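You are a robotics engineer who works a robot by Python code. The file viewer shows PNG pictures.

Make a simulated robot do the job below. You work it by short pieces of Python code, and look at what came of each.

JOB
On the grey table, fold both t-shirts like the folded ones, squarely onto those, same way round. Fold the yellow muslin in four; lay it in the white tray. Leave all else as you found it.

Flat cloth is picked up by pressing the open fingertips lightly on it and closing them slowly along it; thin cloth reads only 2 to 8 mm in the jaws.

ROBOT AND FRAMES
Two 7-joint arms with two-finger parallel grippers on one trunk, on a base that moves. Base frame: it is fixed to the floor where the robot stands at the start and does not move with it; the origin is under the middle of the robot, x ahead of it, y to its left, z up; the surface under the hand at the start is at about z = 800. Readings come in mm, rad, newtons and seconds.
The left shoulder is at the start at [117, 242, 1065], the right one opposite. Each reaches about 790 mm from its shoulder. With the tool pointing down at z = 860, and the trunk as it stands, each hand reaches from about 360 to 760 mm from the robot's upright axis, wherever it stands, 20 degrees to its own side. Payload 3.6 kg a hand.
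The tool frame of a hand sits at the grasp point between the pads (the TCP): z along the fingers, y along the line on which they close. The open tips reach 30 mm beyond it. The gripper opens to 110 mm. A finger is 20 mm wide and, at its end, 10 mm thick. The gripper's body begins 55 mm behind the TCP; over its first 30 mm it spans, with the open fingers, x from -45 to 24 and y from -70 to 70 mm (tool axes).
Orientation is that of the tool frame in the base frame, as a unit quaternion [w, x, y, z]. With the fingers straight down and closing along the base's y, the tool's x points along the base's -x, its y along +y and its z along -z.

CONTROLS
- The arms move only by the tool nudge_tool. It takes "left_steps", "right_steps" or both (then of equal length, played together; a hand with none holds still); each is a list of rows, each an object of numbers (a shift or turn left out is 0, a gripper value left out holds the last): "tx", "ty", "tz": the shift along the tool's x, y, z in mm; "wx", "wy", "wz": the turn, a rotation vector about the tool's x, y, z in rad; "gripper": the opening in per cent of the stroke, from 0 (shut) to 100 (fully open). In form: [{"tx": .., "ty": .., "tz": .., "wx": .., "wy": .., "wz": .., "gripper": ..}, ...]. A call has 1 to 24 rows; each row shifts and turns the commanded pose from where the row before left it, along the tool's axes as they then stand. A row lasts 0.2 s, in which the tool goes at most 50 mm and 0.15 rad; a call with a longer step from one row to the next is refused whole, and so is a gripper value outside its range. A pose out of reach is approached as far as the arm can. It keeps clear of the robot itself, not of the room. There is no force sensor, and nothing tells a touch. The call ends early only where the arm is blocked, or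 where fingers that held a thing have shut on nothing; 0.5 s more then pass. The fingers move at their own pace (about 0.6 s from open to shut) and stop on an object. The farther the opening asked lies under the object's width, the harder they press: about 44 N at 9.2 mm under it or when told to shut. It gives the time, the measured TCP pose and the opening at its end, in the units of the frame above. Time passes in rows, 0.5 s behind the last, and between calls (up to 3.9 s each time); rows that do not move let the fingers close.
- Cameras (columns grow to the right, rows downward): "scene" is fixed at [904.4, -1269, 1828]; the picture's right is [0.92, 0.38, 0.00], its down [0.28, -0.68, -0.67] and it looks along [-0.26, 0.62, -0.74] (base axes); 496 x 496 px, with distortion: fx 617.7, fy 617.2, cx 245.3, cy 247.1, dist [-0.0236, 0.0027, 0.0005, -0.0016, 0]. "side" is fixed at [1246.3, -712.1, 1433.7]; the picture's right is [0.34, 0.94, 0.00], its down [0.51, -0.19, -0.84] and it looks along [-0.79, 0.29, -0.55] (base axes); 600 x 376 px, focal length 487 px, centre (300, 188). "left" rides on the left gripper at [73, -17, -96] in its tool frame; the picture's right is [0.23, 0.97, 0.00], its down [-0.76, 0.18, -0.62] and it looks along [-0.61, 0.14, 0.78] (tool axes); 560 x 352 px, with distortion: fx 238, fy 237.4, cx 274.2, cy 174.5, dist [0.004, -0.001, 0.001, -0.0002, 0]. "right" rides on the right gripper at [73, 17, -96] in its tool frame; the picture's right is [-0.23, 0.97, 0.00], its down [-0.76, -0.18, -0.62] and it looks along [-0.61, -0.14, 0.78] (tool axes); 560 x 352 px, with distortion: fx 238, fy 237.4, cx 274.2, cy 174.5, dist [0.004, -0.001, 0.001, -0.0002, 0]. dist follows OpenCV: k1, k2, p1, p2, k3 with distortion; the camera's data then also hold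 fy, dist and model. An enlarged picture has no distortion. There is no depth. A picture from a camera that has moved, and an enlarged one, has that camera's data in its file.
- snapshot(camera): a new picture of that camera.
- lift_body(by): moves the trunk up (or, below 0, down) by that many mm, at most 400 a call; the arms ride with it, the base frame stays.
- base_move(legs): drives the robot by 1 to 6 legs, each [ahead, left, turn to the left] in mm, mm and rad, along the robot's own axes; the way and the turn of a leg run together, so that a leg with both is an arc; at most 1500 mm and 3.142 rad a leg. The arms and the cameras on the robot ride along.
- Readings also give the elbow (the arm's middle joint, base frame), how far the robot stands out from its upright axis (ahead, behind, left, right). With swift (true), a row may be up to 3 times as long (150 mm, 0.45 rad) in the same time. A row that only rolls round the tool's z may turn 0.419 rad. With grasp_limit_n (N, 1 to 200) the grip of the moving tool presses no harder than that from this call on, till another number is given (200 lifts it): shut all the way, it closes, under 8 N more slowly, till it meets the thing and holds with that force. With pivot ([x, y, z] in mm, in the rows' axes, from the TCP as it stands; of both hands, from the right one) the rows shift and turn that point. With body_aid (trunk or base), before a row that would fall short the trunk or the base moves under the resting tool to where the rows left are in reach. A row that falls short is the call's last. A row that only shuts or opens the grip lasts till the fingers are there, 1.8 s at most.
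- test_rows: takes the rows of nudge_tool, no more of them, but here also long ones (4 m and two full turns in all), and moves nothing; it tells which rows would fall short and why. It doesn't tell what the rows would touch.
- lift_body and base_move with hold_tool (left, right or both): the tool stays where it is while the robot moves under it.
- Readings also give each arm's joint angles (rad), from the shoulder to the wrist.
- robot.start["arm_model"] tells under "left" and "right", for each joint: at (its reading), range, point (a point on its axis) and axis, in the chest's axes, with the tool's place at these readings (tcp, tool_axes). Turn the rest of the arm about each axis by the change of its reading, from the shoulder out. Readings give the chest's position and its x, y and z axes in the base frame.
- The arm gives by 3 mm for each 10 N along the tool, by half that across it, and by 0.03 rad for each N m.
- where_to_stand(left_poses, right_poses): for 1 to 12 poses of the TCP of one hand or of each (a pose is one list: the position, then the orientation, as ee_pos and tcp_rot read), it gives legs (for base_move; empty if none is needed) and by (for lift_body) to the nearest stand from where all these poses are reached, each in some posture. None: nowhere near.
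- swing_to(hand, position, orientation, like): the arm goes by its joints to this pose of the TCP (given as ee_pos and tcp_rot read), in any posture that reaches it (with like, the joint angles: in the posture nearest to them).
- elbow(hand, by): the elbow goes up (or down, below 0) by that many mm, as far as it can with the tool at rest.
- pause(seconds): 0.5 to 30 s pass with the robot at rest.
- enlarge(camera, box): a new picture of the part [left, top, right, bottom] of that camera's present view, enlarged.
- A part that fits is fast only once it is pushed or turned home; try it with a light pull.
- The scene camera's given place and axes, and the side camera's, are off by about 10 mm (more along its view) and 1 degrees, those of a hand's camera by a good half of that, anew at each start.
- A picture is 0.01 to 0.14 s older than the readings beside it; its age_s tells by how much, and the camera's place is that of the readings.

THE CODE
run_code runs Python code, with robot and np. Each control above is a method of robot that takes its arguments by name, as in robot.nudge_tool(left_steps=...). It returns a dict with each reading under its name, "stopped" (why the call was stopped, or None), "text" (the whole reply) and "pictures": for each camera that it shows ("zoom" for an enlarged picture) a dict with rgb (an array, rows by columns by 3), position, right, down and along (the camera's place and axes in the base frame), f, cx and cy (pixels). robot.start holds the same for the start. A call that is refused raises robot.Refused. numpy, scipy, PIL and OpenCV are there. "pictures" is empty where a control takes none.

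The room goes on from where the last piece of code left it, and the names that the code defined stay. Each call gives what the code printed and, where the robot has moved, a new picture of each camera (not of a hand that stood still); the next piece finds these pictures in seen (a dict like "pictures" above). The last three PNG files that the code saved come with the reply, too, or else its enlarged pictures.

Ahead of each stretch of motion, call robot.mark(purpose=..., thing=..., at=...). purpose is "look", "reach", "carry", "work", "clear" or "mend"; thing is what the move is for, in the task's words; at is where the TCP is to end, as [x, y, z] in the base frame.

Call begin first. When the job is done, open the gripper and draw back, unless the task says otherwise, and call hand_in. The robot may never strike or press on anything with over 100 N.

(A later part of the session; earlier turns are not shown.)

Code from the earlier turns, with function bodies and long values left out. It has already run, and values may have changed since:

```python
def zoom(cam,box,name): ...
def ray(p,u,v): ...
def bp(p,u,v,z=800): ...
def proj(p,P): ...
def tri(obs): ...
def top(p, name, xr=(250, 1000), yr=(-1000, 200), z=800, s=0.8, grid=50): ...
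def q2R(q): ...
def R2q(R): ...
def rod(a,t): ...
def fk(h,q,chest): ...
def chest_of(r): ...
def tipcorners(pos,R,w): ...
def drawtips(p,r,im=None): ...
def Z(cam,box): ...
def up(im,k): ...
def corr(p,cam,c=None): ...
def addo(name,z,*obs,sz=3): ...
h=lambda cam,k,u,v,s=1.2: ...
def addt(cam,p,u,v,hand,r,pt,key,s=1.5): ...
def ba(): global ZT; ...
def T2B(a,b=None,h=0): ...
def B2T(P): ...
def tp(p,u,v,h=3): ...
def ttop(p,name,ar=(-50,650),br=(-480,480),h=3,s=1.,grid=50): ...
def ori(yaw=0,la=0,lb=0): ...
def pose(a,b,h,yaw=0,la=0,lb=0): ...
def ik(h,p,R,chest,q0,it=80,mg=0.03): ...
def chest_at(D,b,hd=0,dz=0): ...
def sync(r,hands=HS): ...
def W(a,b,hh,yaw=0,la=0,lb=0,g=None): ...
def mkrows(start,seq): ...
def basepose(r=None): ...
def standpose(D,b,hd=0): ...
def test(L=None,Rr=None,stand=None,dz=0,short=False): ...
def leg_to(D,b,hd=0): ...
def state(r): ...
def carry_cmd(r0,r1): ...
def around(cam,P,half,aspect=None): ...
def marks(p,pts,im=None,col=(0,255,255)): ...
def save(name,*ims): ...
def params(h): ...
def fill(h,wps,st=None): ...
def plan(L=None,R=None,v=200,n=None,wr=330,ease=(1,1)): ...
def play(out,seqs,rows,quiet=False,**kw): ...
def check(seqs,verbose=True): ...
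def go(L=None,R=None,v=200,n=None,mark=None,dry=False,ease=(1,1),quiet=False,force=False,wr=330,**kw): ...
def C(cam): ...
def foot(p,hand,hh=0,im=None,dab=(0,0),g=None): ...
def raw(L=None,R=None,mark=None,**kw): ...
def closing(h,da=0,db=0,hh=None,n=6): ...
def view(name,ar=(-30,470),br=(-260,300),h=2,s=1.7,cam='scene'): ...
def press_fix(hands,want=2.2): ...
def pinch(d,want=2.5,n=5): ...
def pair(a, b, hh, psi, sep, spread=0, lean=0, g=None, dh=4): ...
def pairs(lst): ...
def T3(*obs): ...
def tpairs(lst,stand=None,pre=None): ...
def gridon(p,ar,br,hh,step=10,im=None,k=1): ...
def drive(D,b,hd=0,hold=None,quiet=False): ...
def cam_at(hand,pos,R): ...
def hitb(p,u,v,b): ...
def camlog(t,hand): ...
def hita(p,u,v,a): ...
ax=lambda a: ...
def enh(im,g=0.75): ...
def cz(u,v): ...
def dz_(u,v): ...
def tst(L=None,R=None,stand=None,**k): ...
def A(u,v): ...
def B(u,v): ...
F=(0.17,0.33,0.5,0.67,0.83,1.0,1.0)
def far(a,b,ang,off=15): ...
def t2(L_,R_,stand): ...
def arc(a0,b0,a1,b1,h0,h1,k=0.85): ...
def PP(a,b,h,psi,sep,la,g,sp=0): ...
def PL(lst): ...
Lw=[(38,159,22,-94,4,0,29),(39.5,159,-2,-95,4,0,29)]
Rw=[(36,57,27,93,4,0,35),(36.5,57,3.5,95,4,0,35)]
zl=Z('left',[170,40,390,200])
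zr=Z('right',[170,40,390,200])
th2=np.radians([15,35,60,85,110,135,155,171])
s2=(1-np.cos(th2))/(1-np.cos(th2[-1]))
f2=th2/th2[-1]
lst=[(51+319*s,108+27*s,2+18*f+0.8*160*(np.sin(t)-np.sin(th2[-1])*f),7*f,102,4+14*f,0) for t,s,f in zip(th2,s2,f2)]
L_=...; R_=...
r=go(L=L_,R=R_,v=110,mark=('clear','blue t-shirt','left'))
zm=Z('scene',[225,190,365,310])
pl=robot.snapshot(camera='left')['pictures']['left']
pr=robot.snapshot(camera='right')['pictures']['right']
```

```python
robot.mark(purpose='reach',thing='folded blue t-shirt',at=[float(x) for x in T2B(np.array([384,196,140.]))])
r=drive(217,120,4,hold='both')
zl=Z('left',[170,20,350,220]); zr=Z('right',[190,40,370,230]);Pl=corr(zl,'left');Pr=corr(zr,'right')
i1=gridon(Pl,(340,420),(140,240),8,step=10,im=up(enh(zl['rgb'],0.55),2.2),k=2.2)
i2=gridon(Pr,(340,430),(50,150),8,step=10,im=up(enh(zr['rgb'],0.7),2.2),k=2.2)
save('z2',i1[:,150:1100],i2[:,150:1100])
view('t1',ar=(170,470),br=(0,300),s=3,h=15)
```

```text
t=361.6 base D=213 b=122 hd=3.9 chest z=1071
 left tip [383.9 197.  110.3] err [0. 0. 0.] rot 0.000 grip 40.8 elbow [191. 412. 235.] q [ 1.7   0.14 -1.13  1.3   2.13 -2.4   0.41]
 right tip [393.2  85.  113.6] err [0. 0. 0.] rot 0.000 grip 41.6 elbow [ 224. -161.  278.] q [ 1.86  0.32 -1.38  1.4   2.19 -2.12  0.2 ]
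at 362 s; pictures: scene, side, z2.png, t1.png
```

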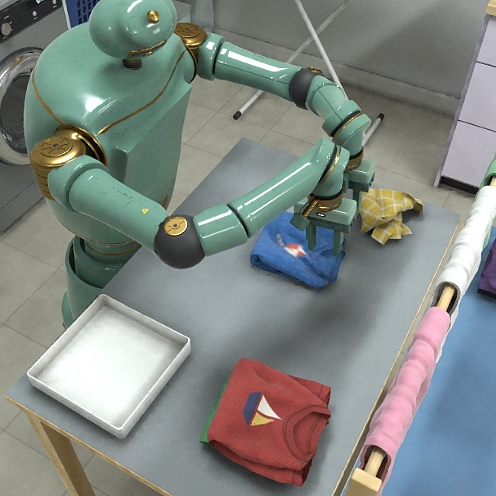

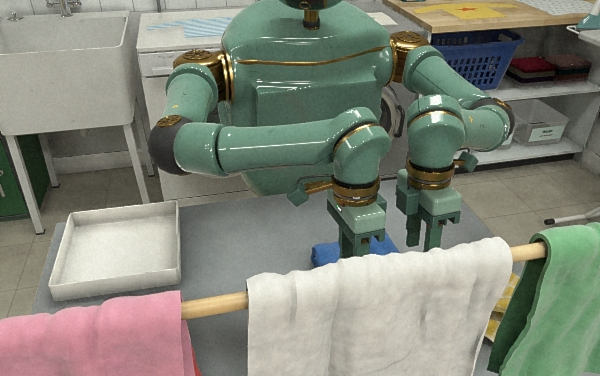

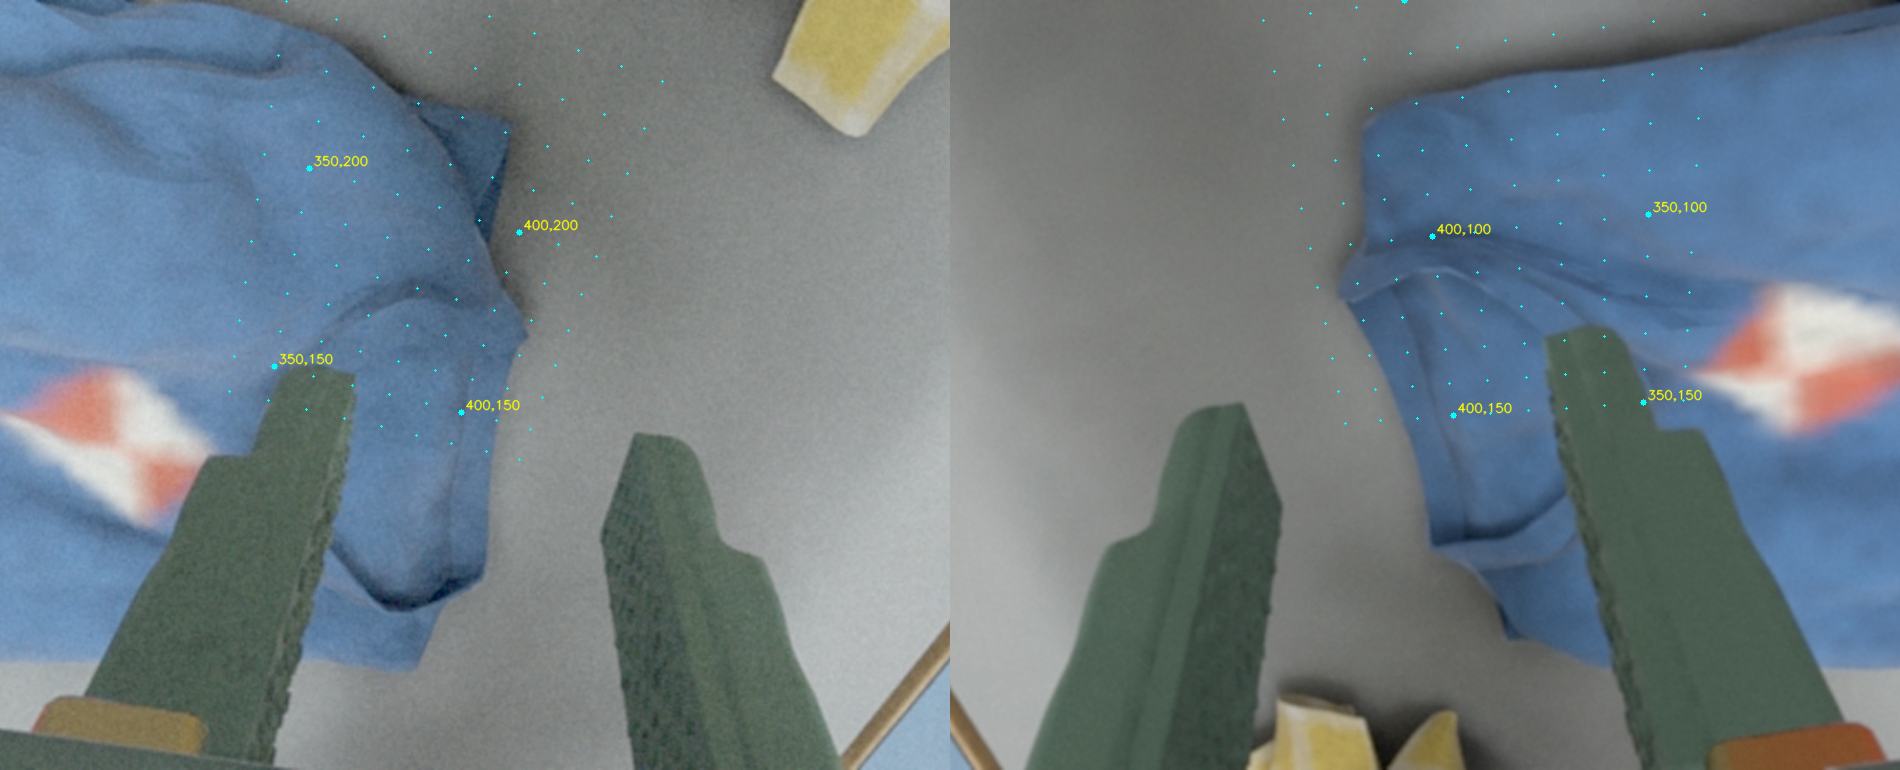

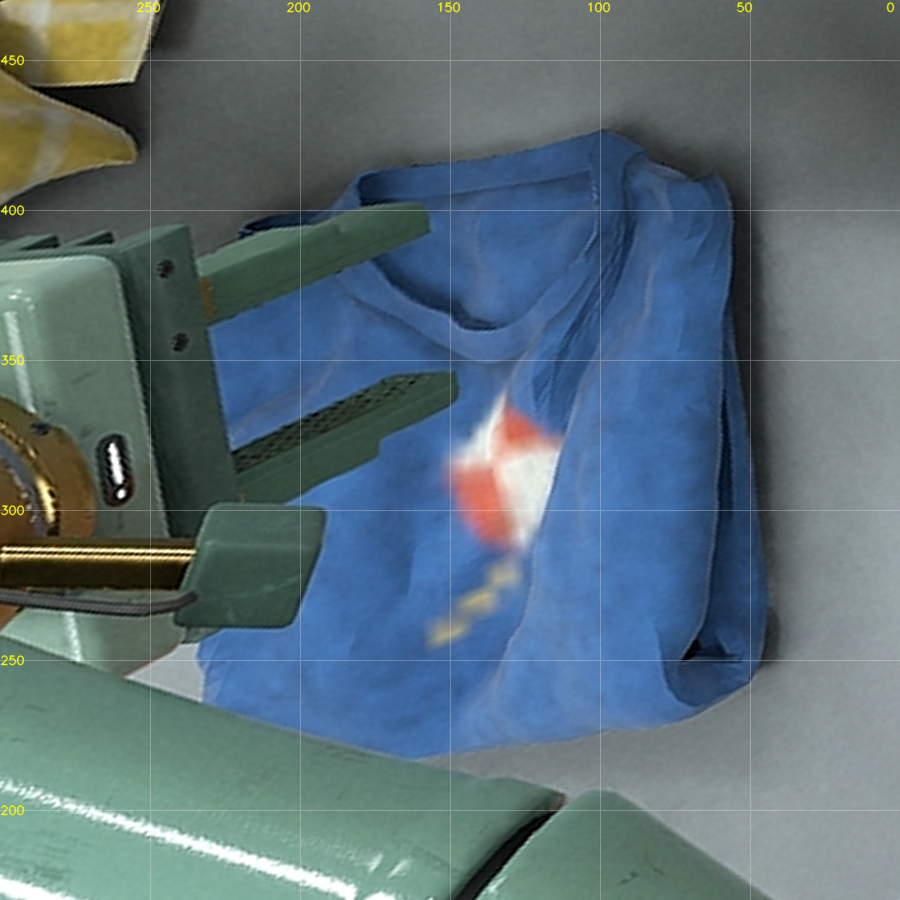

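```python
Lw=[(385,196,60,-85,-3,0,43),(384,195.5,25,-84,-8,-1,43),(384,195.5,0.5,-84,-8,-1,43)]
Rw=[(398,90,65,95,-3,0,50),(399,93,30,96,-8,-1,50),(399,93,6.5,96,-8,-1,50)]
r=go(L=Lw,R=Rw,v=120,mark=('reach','folded blue t-shirt','left'))
zl=Z('left',[170,40,390,200]); zr=Z('right',[170,40,390,200])
save('z2',up(enh(zl['rgb'],0.55),1.6),up(enh(zr['rgb'],0.7),1.6))
zm=Z('scene',[275,225,365,305]); save('z1',up(enh(zm['rgb'],0.7),1.8))
```

```text
7 rows
t=363.8 base D=213 b=122 hd=3.9 chest z=1071
 left tip [383.3 195.3   2.6] err [-0.7 -0.2  2.1] rot 0.003 grip 43.2 elbow [186. 373. 185.] q [ 1.54  0.03 -1.11  0.95  2.01 -2.31  0.14]
 right tip [398.1  93.    9.8] err [-0.9 -0.1  3.3] rot 0.001 grip 49.6 elbow [ 225. -110.  222.] q [ 1.69  0.16 -1.4   1.    2.18 -2.12 -0.05]
at 364 s; pictures: scene, right, left, side, z2.png, z1.png
```

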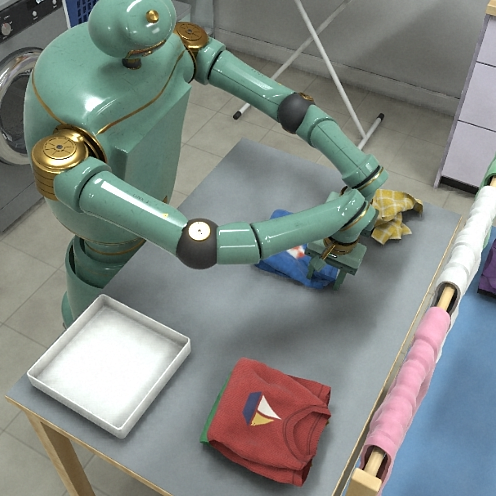

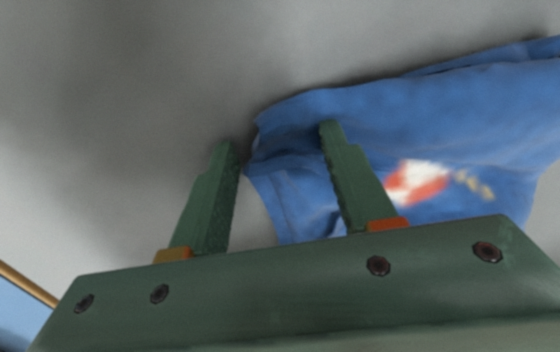

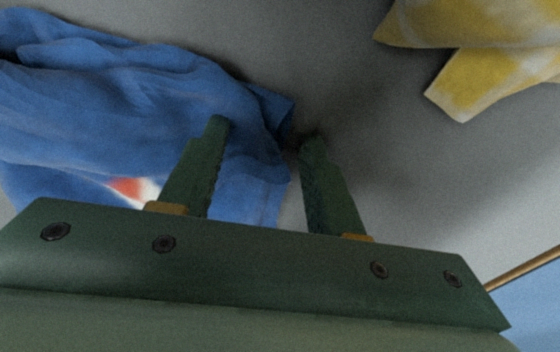

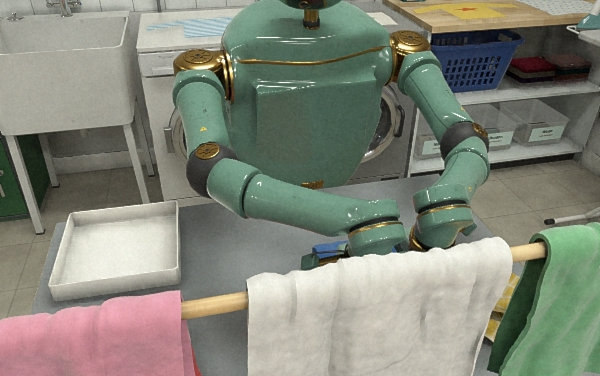

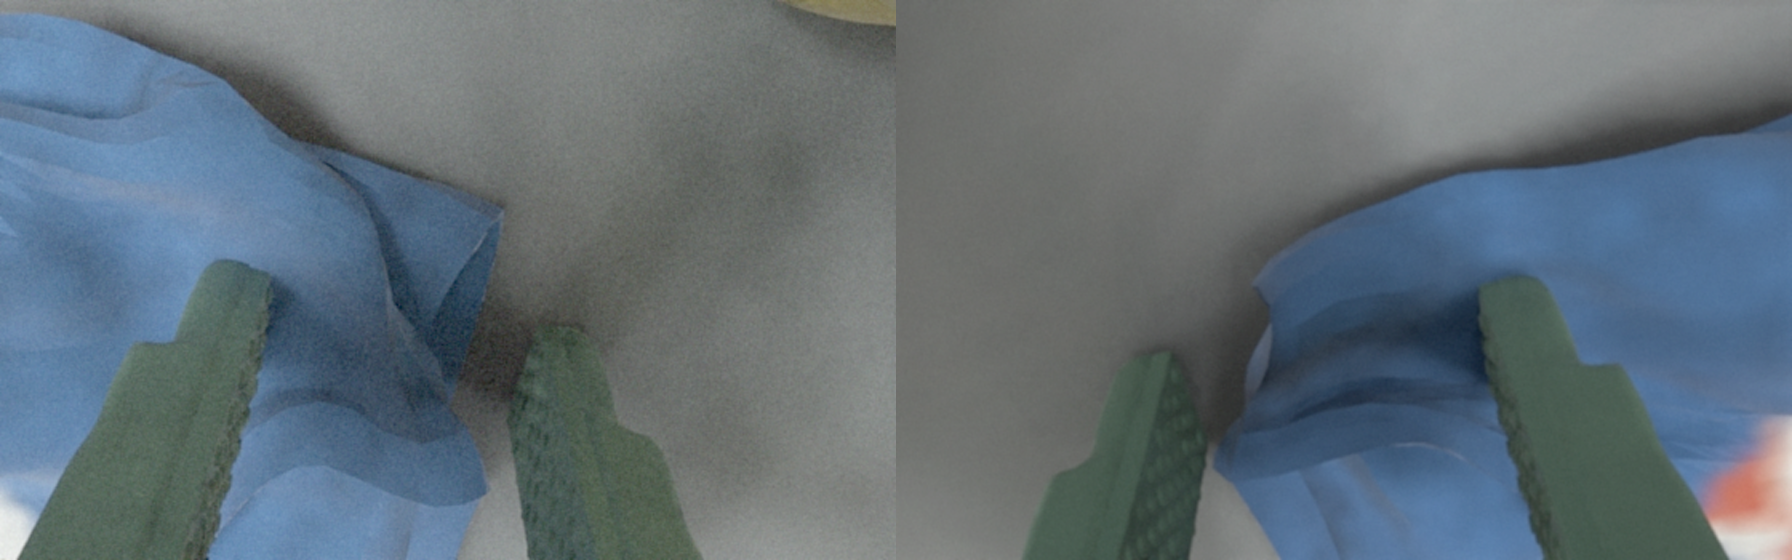

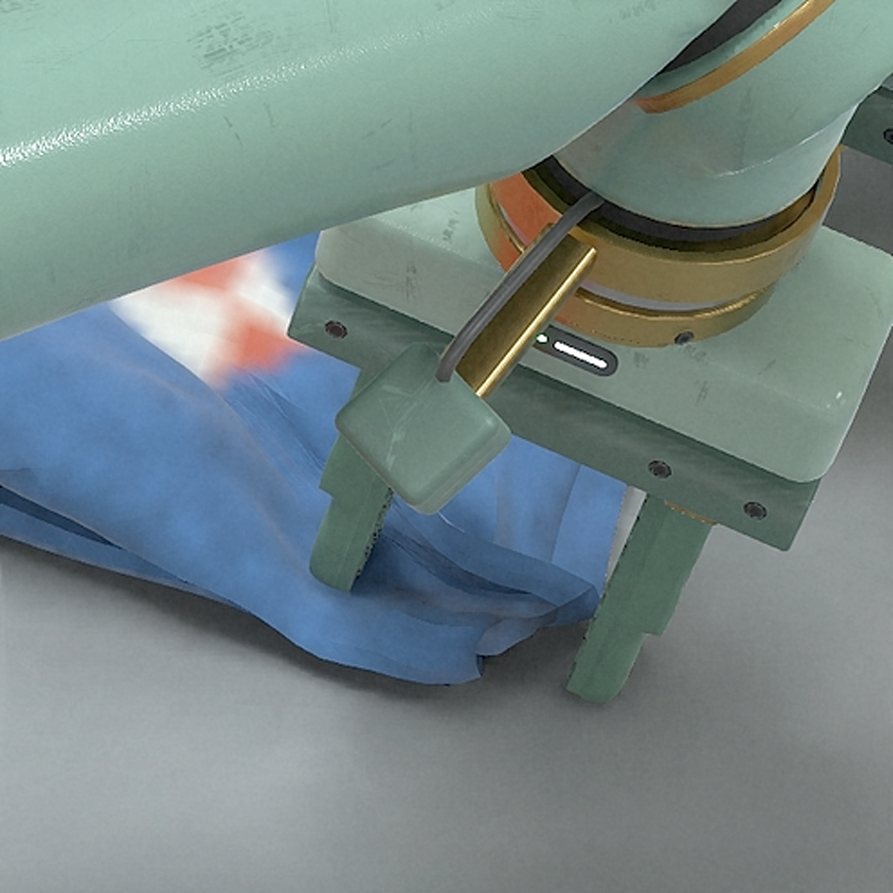

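```python
F8=(0.125,0.25,0.375,0.5,0.625,0.75,0.875,1,1)
r=raw(L=[(384-17*f,195.5-1.8*f,0-1.0*f,-84,-8-4*f,-1,43*(1-f)) for f in F8],R=[(399-20*f,93-2*f,6.5-1*f,96,-8-4*f,-1,50*(1-f)) for f in F8],mark=('reach','folded blue t-shirt','left'))
zl=Z('left',[170,40,390,200]); zr=Z('right',[170,40,390,200])
save('z2',up(enh(zl['rgb'],0.55),1.6),up(enh(zr['rgb'],0.7),1.6))
zm=Z('scene',[275,225,365,305]); save('z1',up(enh(zm['rgb'],0.7),1.8))
```

```text
9 rows
t=366.0 base D=213 b=122 hd=3.9 chest z=1071
 left tip [368.7 194.5   3.1] err [1.6 0.8 4.2] rot 0.005 grip 7.2 elbow [186. 375. 188.] q [ 1.55  0.03 -1.14  0.95  2.13 -2.37  0.21]
 right tip [380.2  91.6  10.5] err [1.1 0.5 5.1] rot 0.006 grip 8.0 elbow [ 226. -116.  223.] q [ 1.69  0.18 -1.41  1.03  2.28 -2.16  0.  ]
at 366 s; pictures: scene, right, left, side, z2.png, z1.png
```

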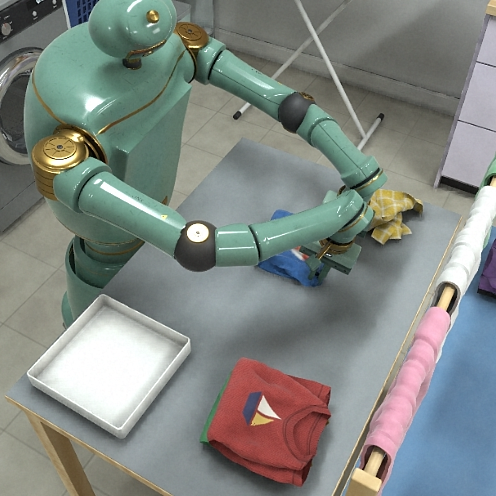

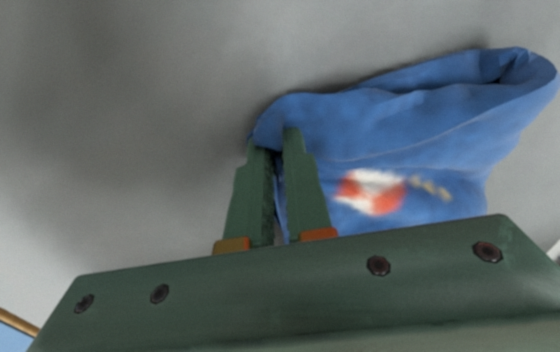

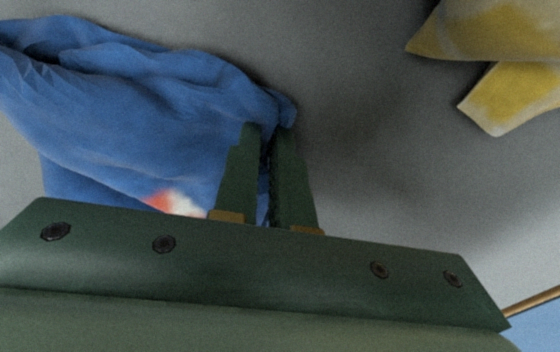

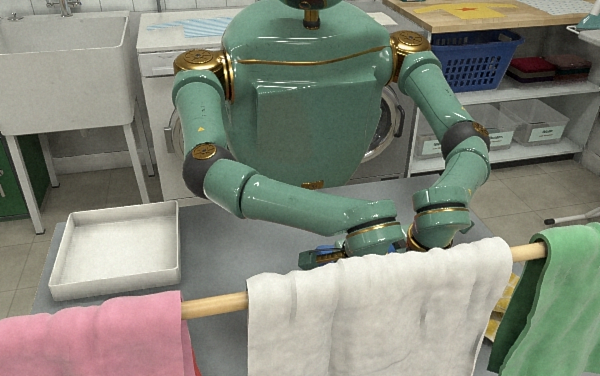

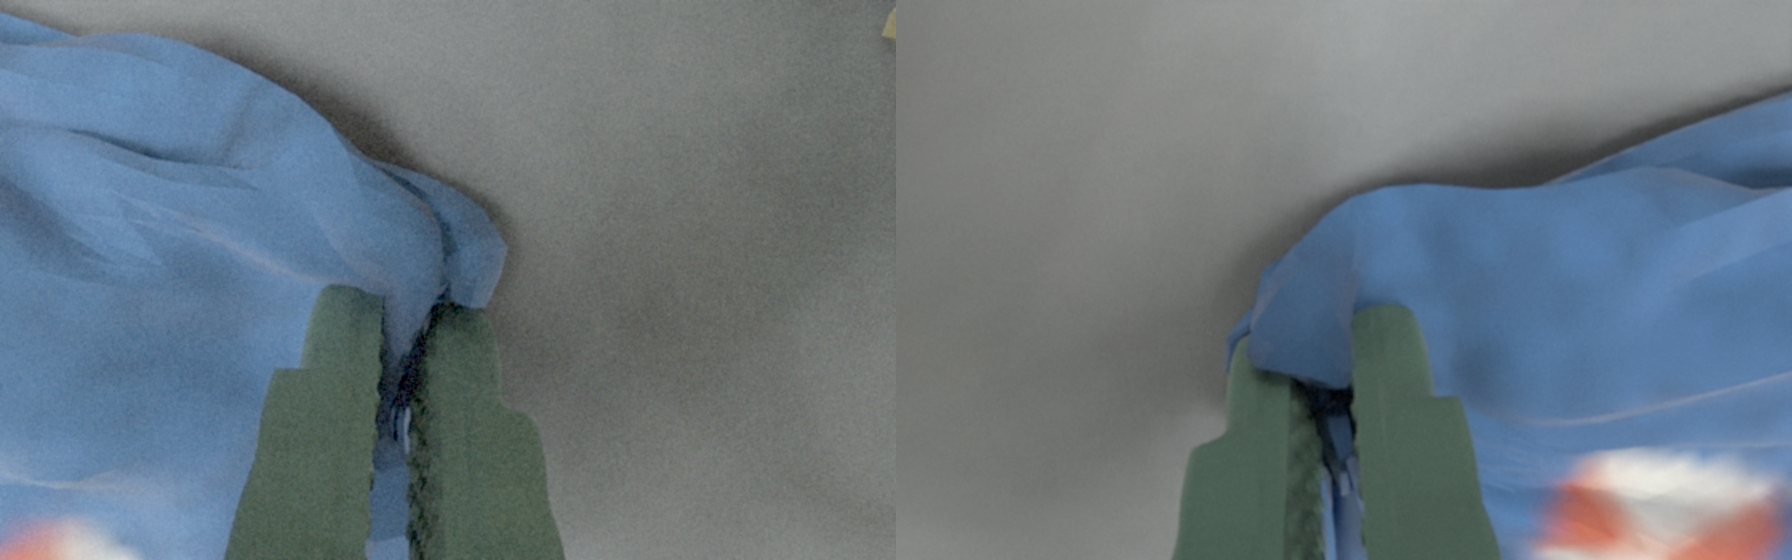

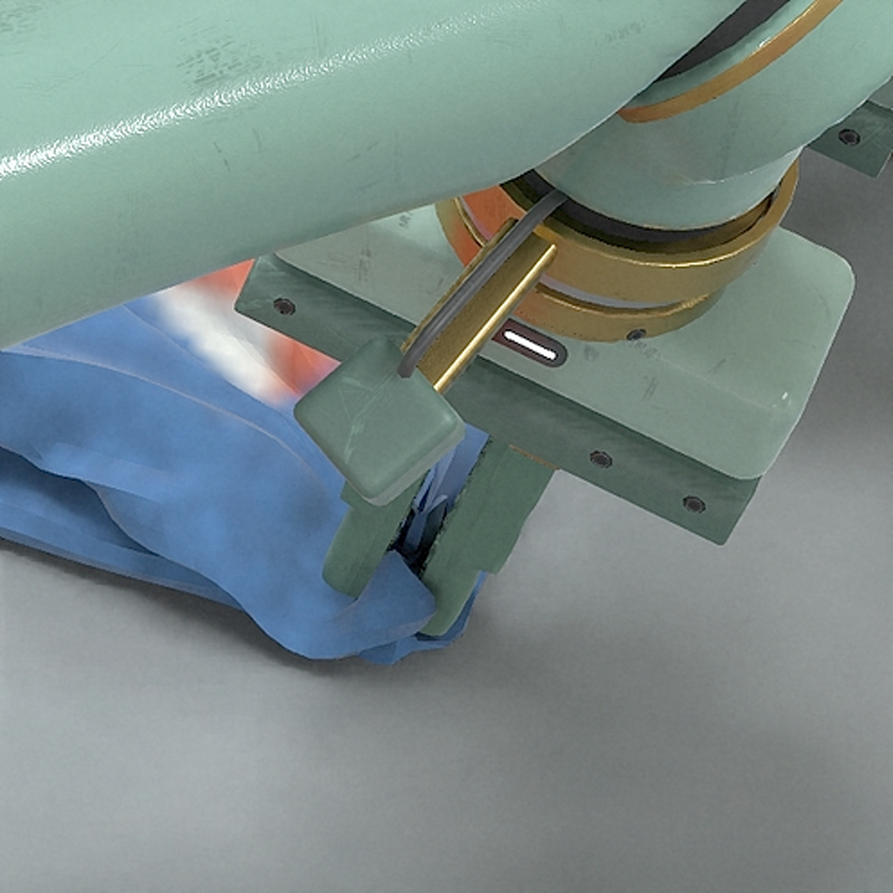

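```python
L_,R_=PL([(371,142.5,18,6.3,103,-10,0),(358,141,55,6.3,103,-5,0),(338,139,95,6.3,103,0,0)])
R_=[(w[0],w[1],w[2]+2)+w[3:] for w in R_]
r=go(L=L_,R=R_,v=100,mark=('carry','folded blue t-shirt','left'))
zl=Z('left',[60,0,400,230]); zr=Z('right',[160,0,500,230])
save('z2',up(enh(zl['rgb'],0.55),1.6),up(enh(zr['rgb'],0.7),1.6))
zm=Z('scene',[235,175,365,305]); save('z1',up(enh(zm['rgb'],0.7),2))
```

```text
7 rows
t=368.2 base D=213 b=122 hd=3.9 chest z=1070
 left tip [332.1 190.9  94.6] err [-0.3  0.8 -0.4] rot 0.002 grip 6.0 elbow [189. 430. 234.] q [ 1.71  0.21 -1.22  1.46  2.3  -2.39  0.58]
 right tip [342.9  87.1 102. ] err [-0.8 -0.7  0.5] rot 0.005 grip 4.8 elbow [ 223. -173.  278.] q [ 1.88  0.36 -1.43  1.53  2.33 -2.13  0.3 ]
at 369 s; pictures: scene, right, left, side, z2.png, z1.png
```

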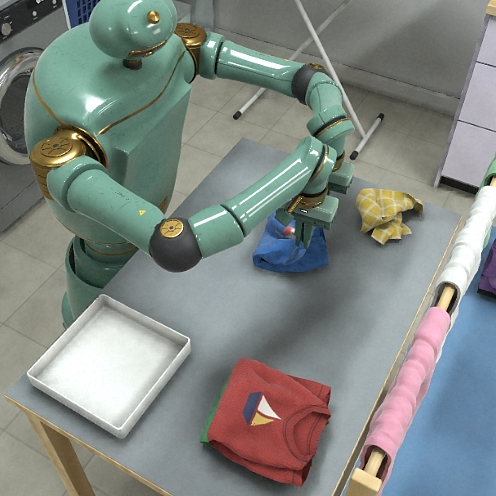

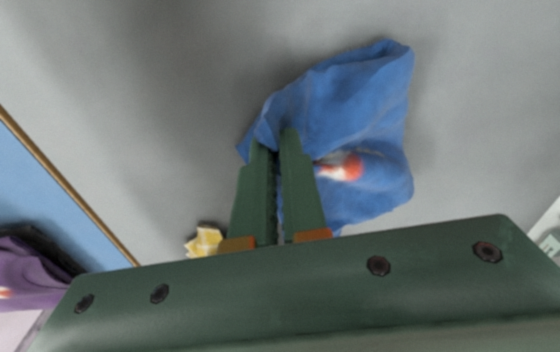

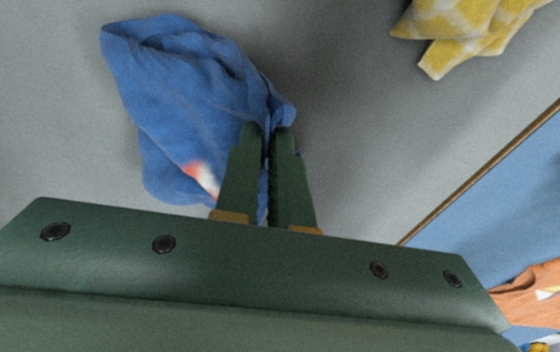

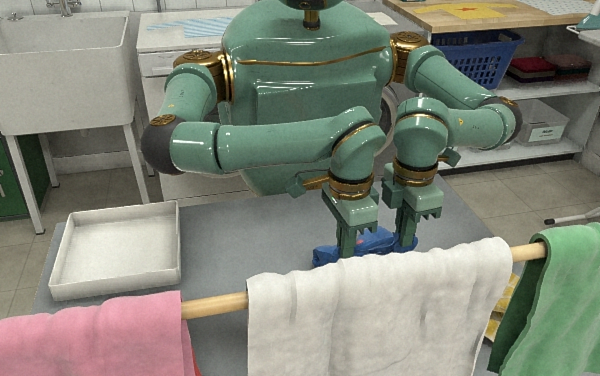

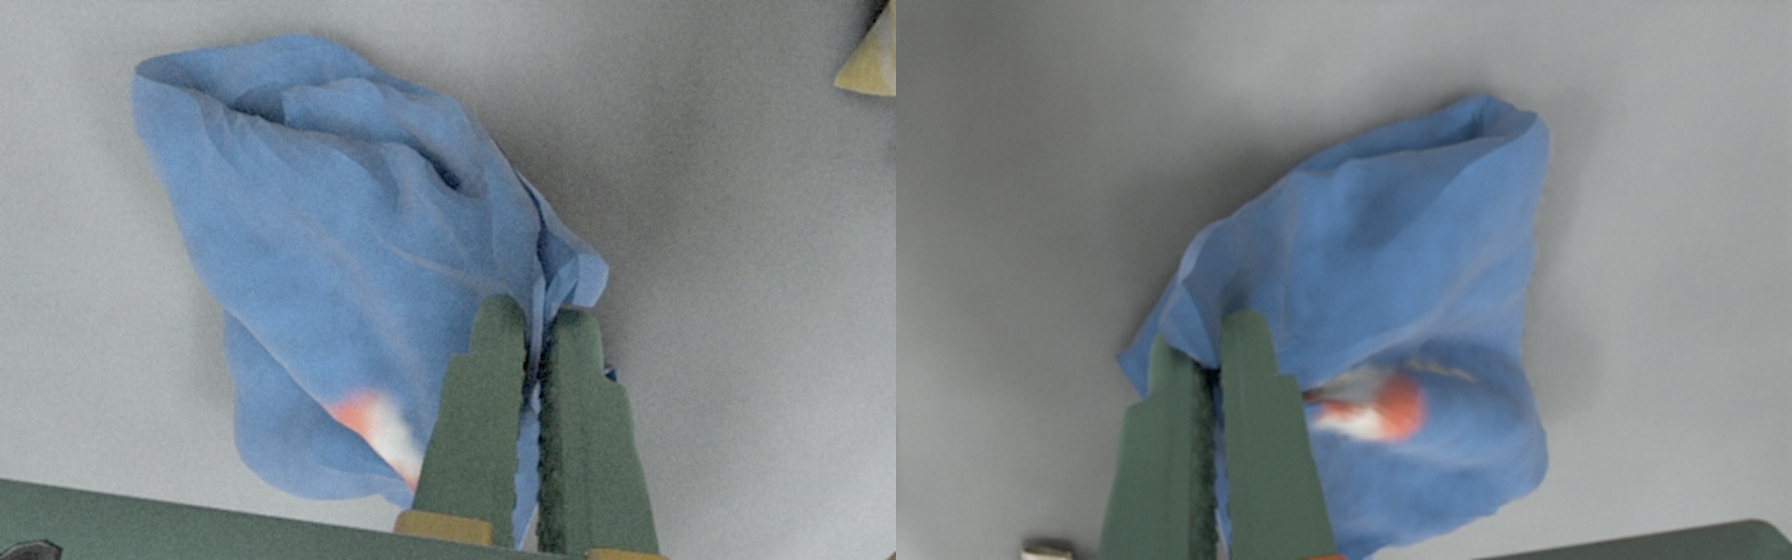

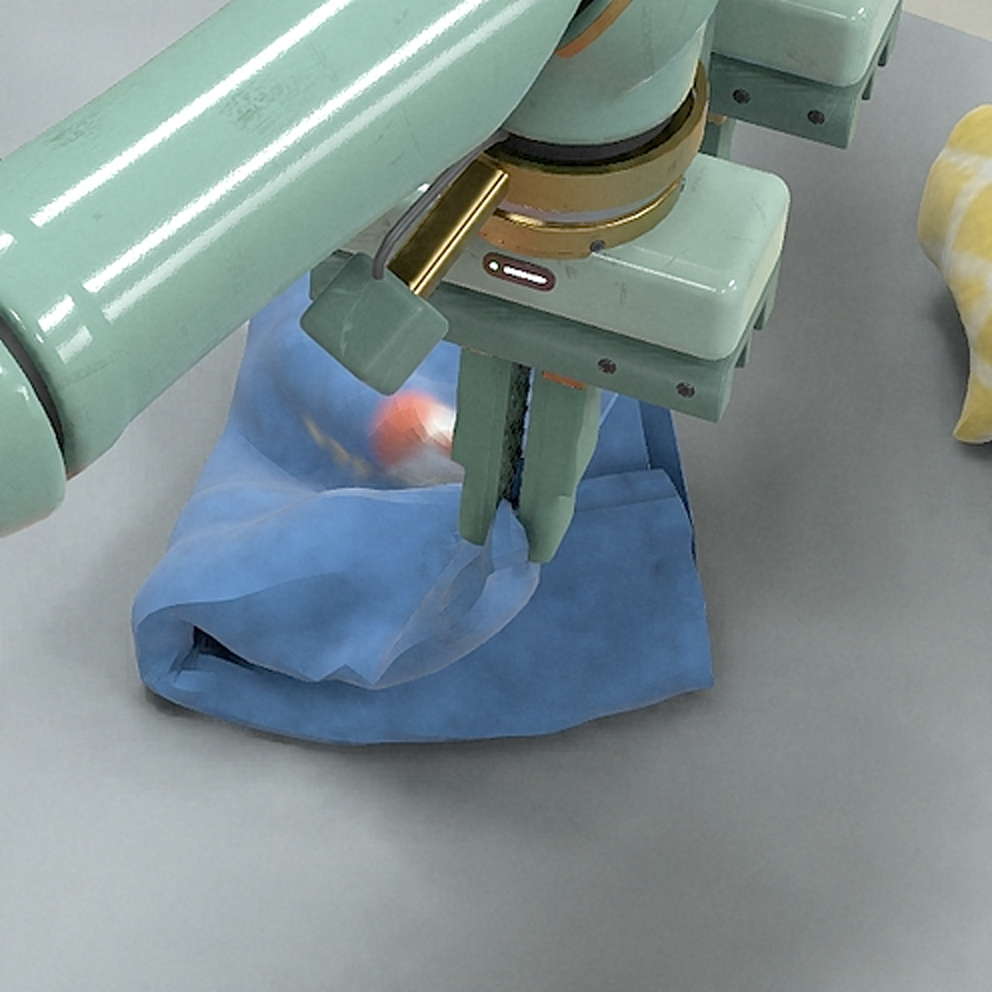

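```python
Lw=[(352,192,56,-84,-5,-1,0),(366,194,20,-84,-9,-1,0),(369,194.5,7,-84,-10,-1,0)]
Rw=[(358,89,63,96,-5,-1,0),(364,90,28,96,-8,-1,0),(364,90,16,96,-9,-1,0)]
r=go(L=Lw,R=Rw,v=100,mark=('mend','folded blue t-shirt: right hem corner','right'))
zl=Z('left',[60,0,400,230]); zr=Z('right',[160,0,500,230]);Pr=corr(zr,'right')
save('z2',up(enh(zl['rgb'],0.55),1.6),gridon(Pr,(300,430),(40,130),3,step=10,im=up(enh(zr['rgb'],0.7),1.6),k=1.6))
zm=Z('scene',[245,205,365,305]); save('z1',up(enh(zm['rgb'],0.7),2))
```

```text
7 rows
t=372.0 base D=213 b=122 hd=3.9 chest z=1071
 left tip [368.4 194.7   8.5] err [-0.6  0.4  1.5] rot 0.006 grip 6.0 elbow [185. 382. 185.] q [ 1.54  0.05 -1.11  1.02  2.11 -2.38  0.24]
 right tip [363.6  90.   17.2] err [-0.6 -0.1  1.3] rot 0.007 grip 4.8 elbow [ 225. -140.  227.] q [ 1.7   0.25 -1.44  1.23  2.26 -2.11  0.1 ]
at 372 s; pictures: scene, right, left, side, z2.png, z1.png
```

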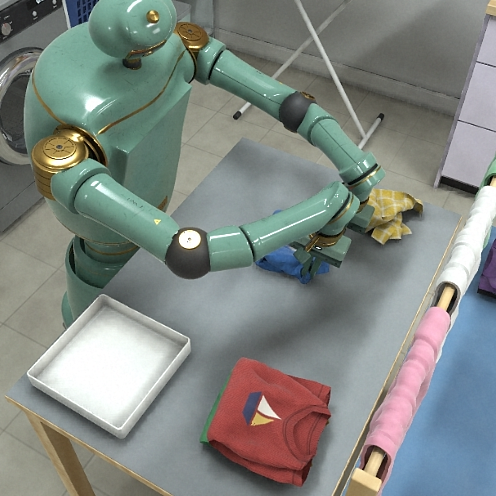

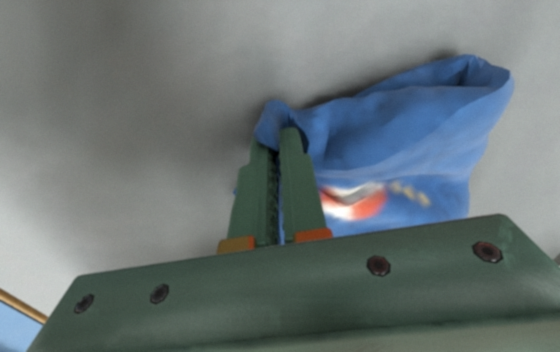

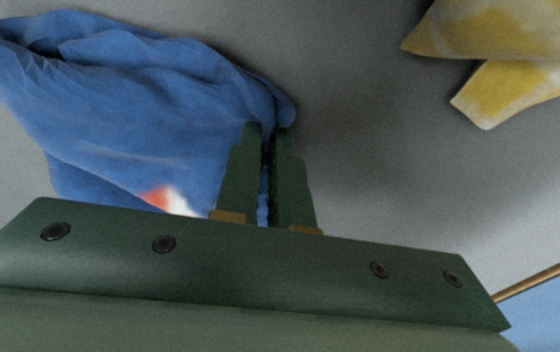

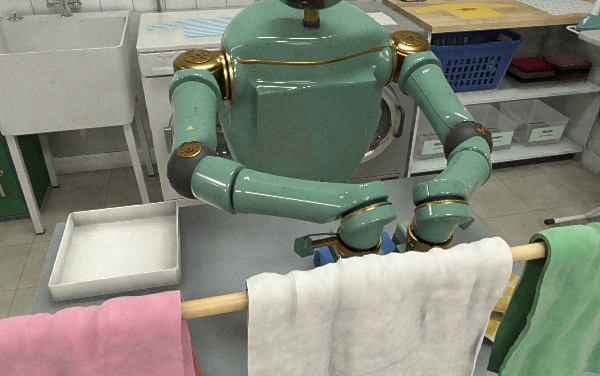

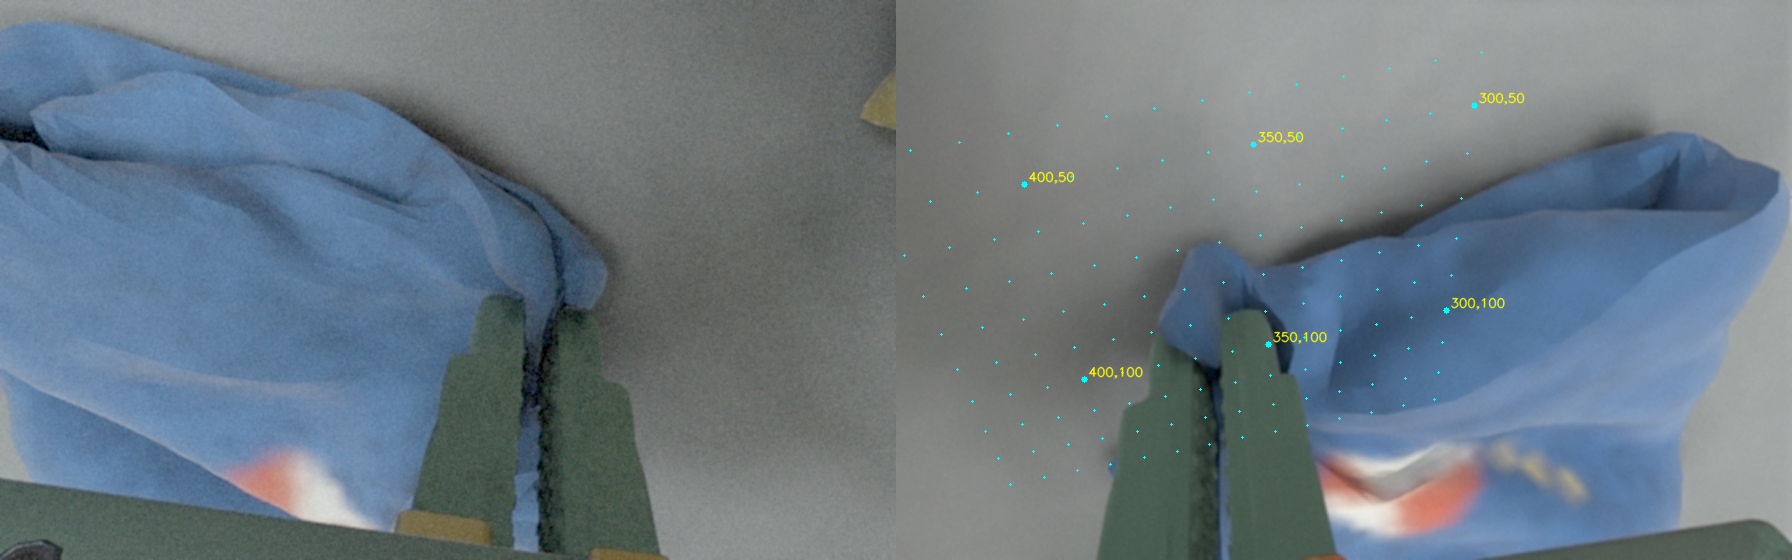

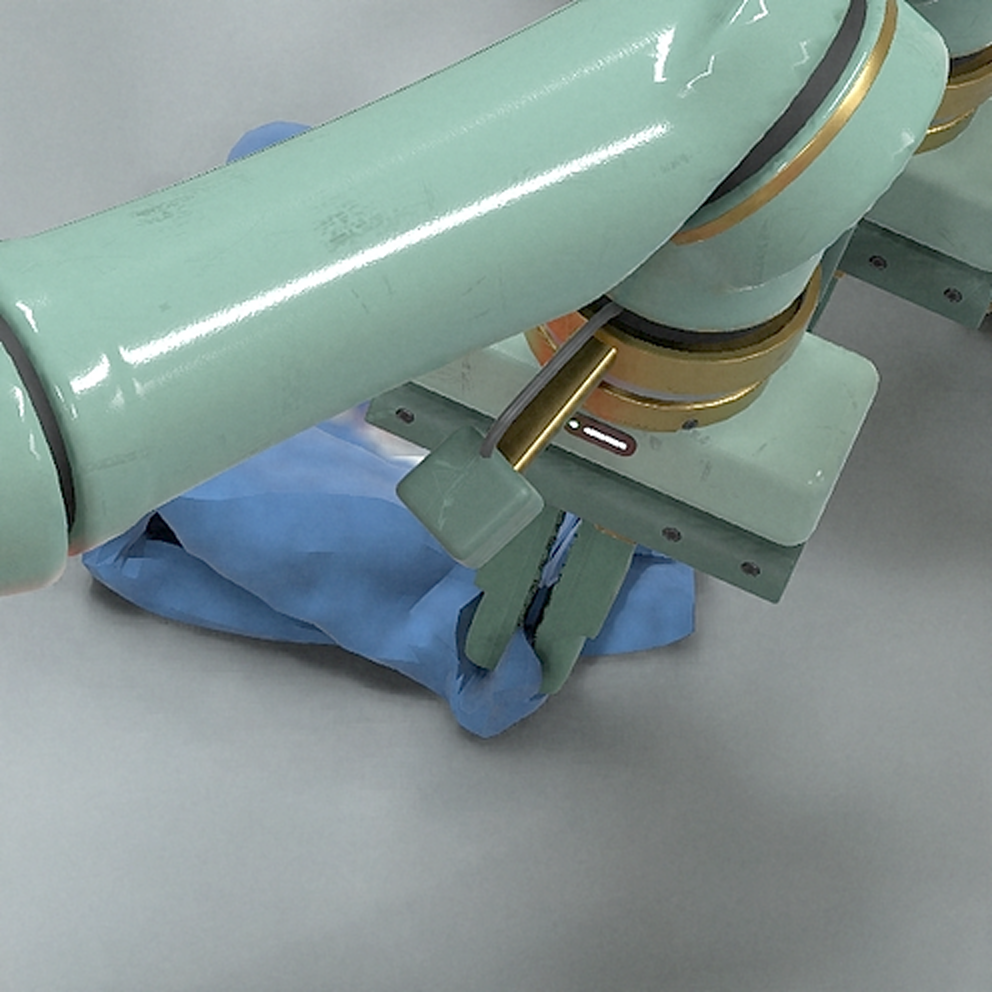

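```python
Pm=corr(zm,'scene'); print([tp(Pm,u/2,v/2,3) for u,v in [(693,633),(693,565),(585,657),(330,642),(90,575)]])
L_,R_=PL([(358,153,20,11,103,-7,0),(346,170,20,18,103,-6,0),(334,184,13,24,103,-7,0)])
R_=[(w[0],w[1],w[2]+4)+w[3:] for w in R_]
r=go(L=L_,R=R_,v=70,mark=('mend','folded blue t-shirt: right hem corner','right'))
zl=Z('left',[60,0,400,230]); zr=Z('right',[160,0,500,230]);Pr=corr(zr,'right')
save('z2',up(enh(zl['rgb'],0.55),1.6),gridon(Pr,(300,430),(80,180),3,step=10,im=up(enh(zr['rgb'],0.7),1.6),k=1.6))
zm=Z('scene',[245,195,365,295]); save('z1',up(enh(zm['rgb'],0.7),2))
```

```text
[array([400.4, 121.1,   3. ]), array([390.6, 142.9,   3. ]), array([379.1,  99.4,   3. ]), array([318.5,  70.6,   3. ]), array([252.3,  59.6,   3. ])]
10 rows
t=374.5 base D=213 b=122 hd=3.9 chest z=1070
 left tip [313.  231.7  13.3] err [-0.   0.7  0.3] rot 0.002 grip 6.0 elbow [167. 470. 176.] q [ 1.51  0.34 -1.2   1.53  2.19 -2.28  0.73]
 right tip [355.  137.5  22.3] err [-0.1  0.6  0.8] rot 0.006 grip 4.4 elbow [226. -97. 225.] q [ 1.7   0.12 -1.41  1.18  2.22 -2.16 -0.11]
at 375 s; pictures: scene, right, left, side, z2.png, z1.png
```

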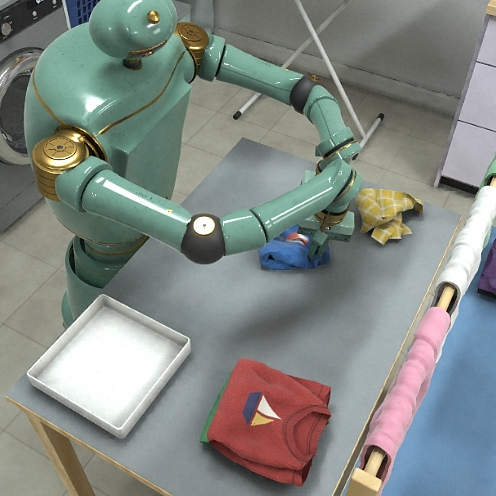

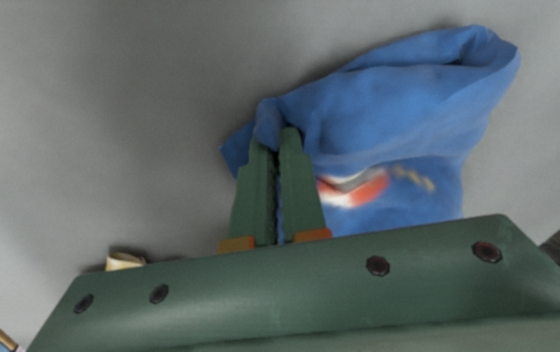

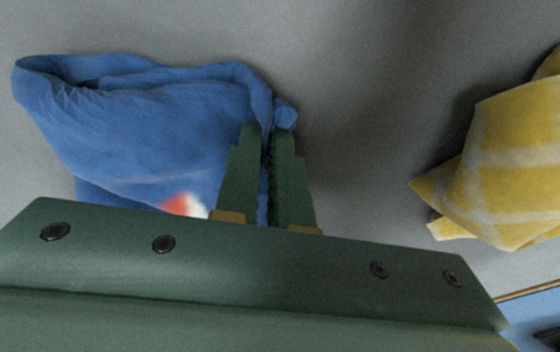

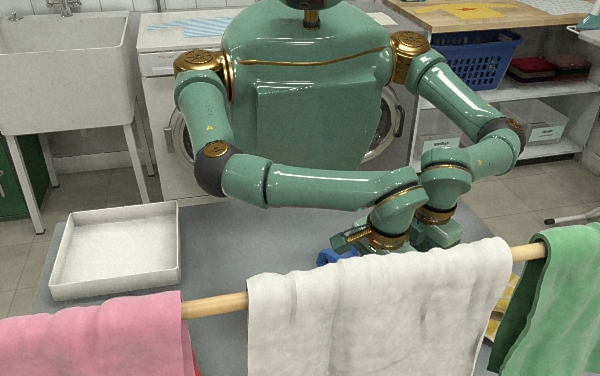

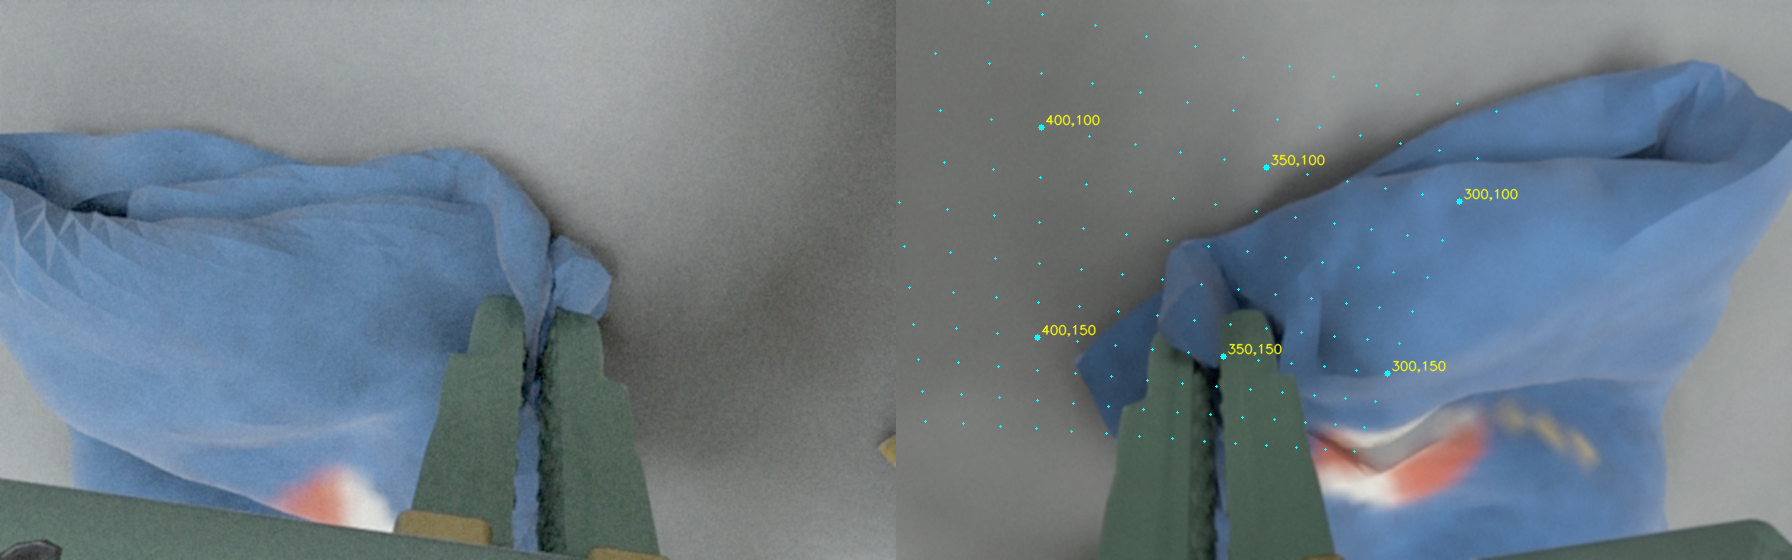

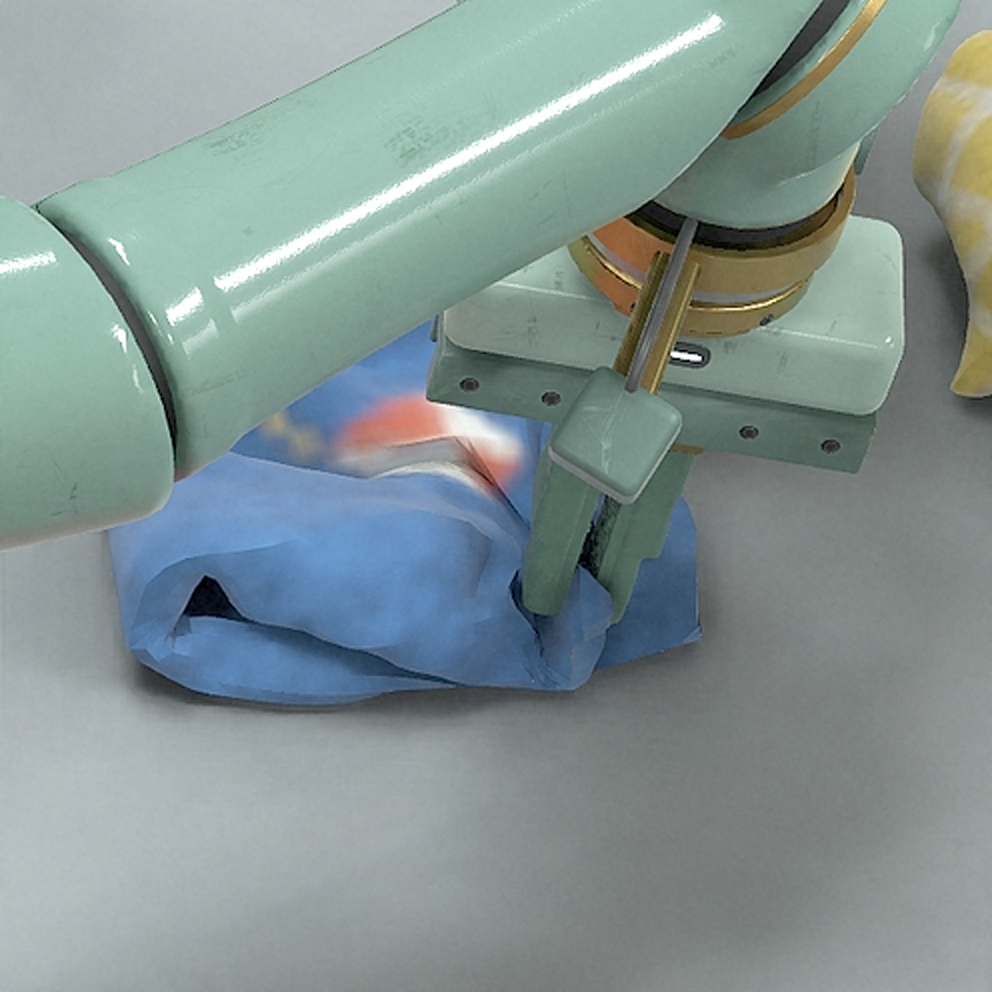

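```python
ps=np.radians(24); U=np.array([np.cos(ps),np.sin(ps)]); V=np.array([-np.sin(ps),np.cos(ps)])
def hw(p,h,side,lu,lv,g,psi=24):
    l=lu*U+lv*V
    return (p[0],p[1],h,psi+(-90 if side=='L' else 90),l[0],l[1],g)
pL=np.array([313,231.7]); pR0=np.array([355,137.]); pR=pR0+18*V-3*U
Lw=[hw(pL,13,'L',-7,-6,0),hw(pL,13,'L',-7,-12,0),hw(pL,12,'L',-7,-13,0)]
Rw=[hw(pR0+5*V,32,'R',-6,0,0),hw(pR,30,'R',-4,0,0),hw(pR,13,'R',-3,0,0)]
r=go(L=Lw,R=Rw,v=70,mark=('mend','folded blue t-shirt: right hem corner','right'))
zr=Z('right',[160,40,420,230]);Pr=corr(zr,'right')
save('z2',gridon(Pr,(300,430),(100,200),3,step=10,im=up(enh(zr['rgb'],0.7),2),k=2))
```

```text
8 rows
t=381.2 base D=213 b=122 hd=3.9 chest z=1070
 left tip [312.9 232.4  13.1] err [-0.   0.6  1.1] rot 0.004 grip 6.0 elbow [140. 500. 140.] q [ 1.35  0.44 -1.02  1.68  2.03 -2.12  0.59]
 right tip [344.7 152.6  17.1] err [-0.4  0.3  4.1] rot 0.007 grip 4.4 elbow [ 226. -102.  217.] q [ 1.68  0.13 -1.41  1.29  2.11 -2.09 -0.07]
at 381 s; pictures: scene, right, left, side, z2.png
```

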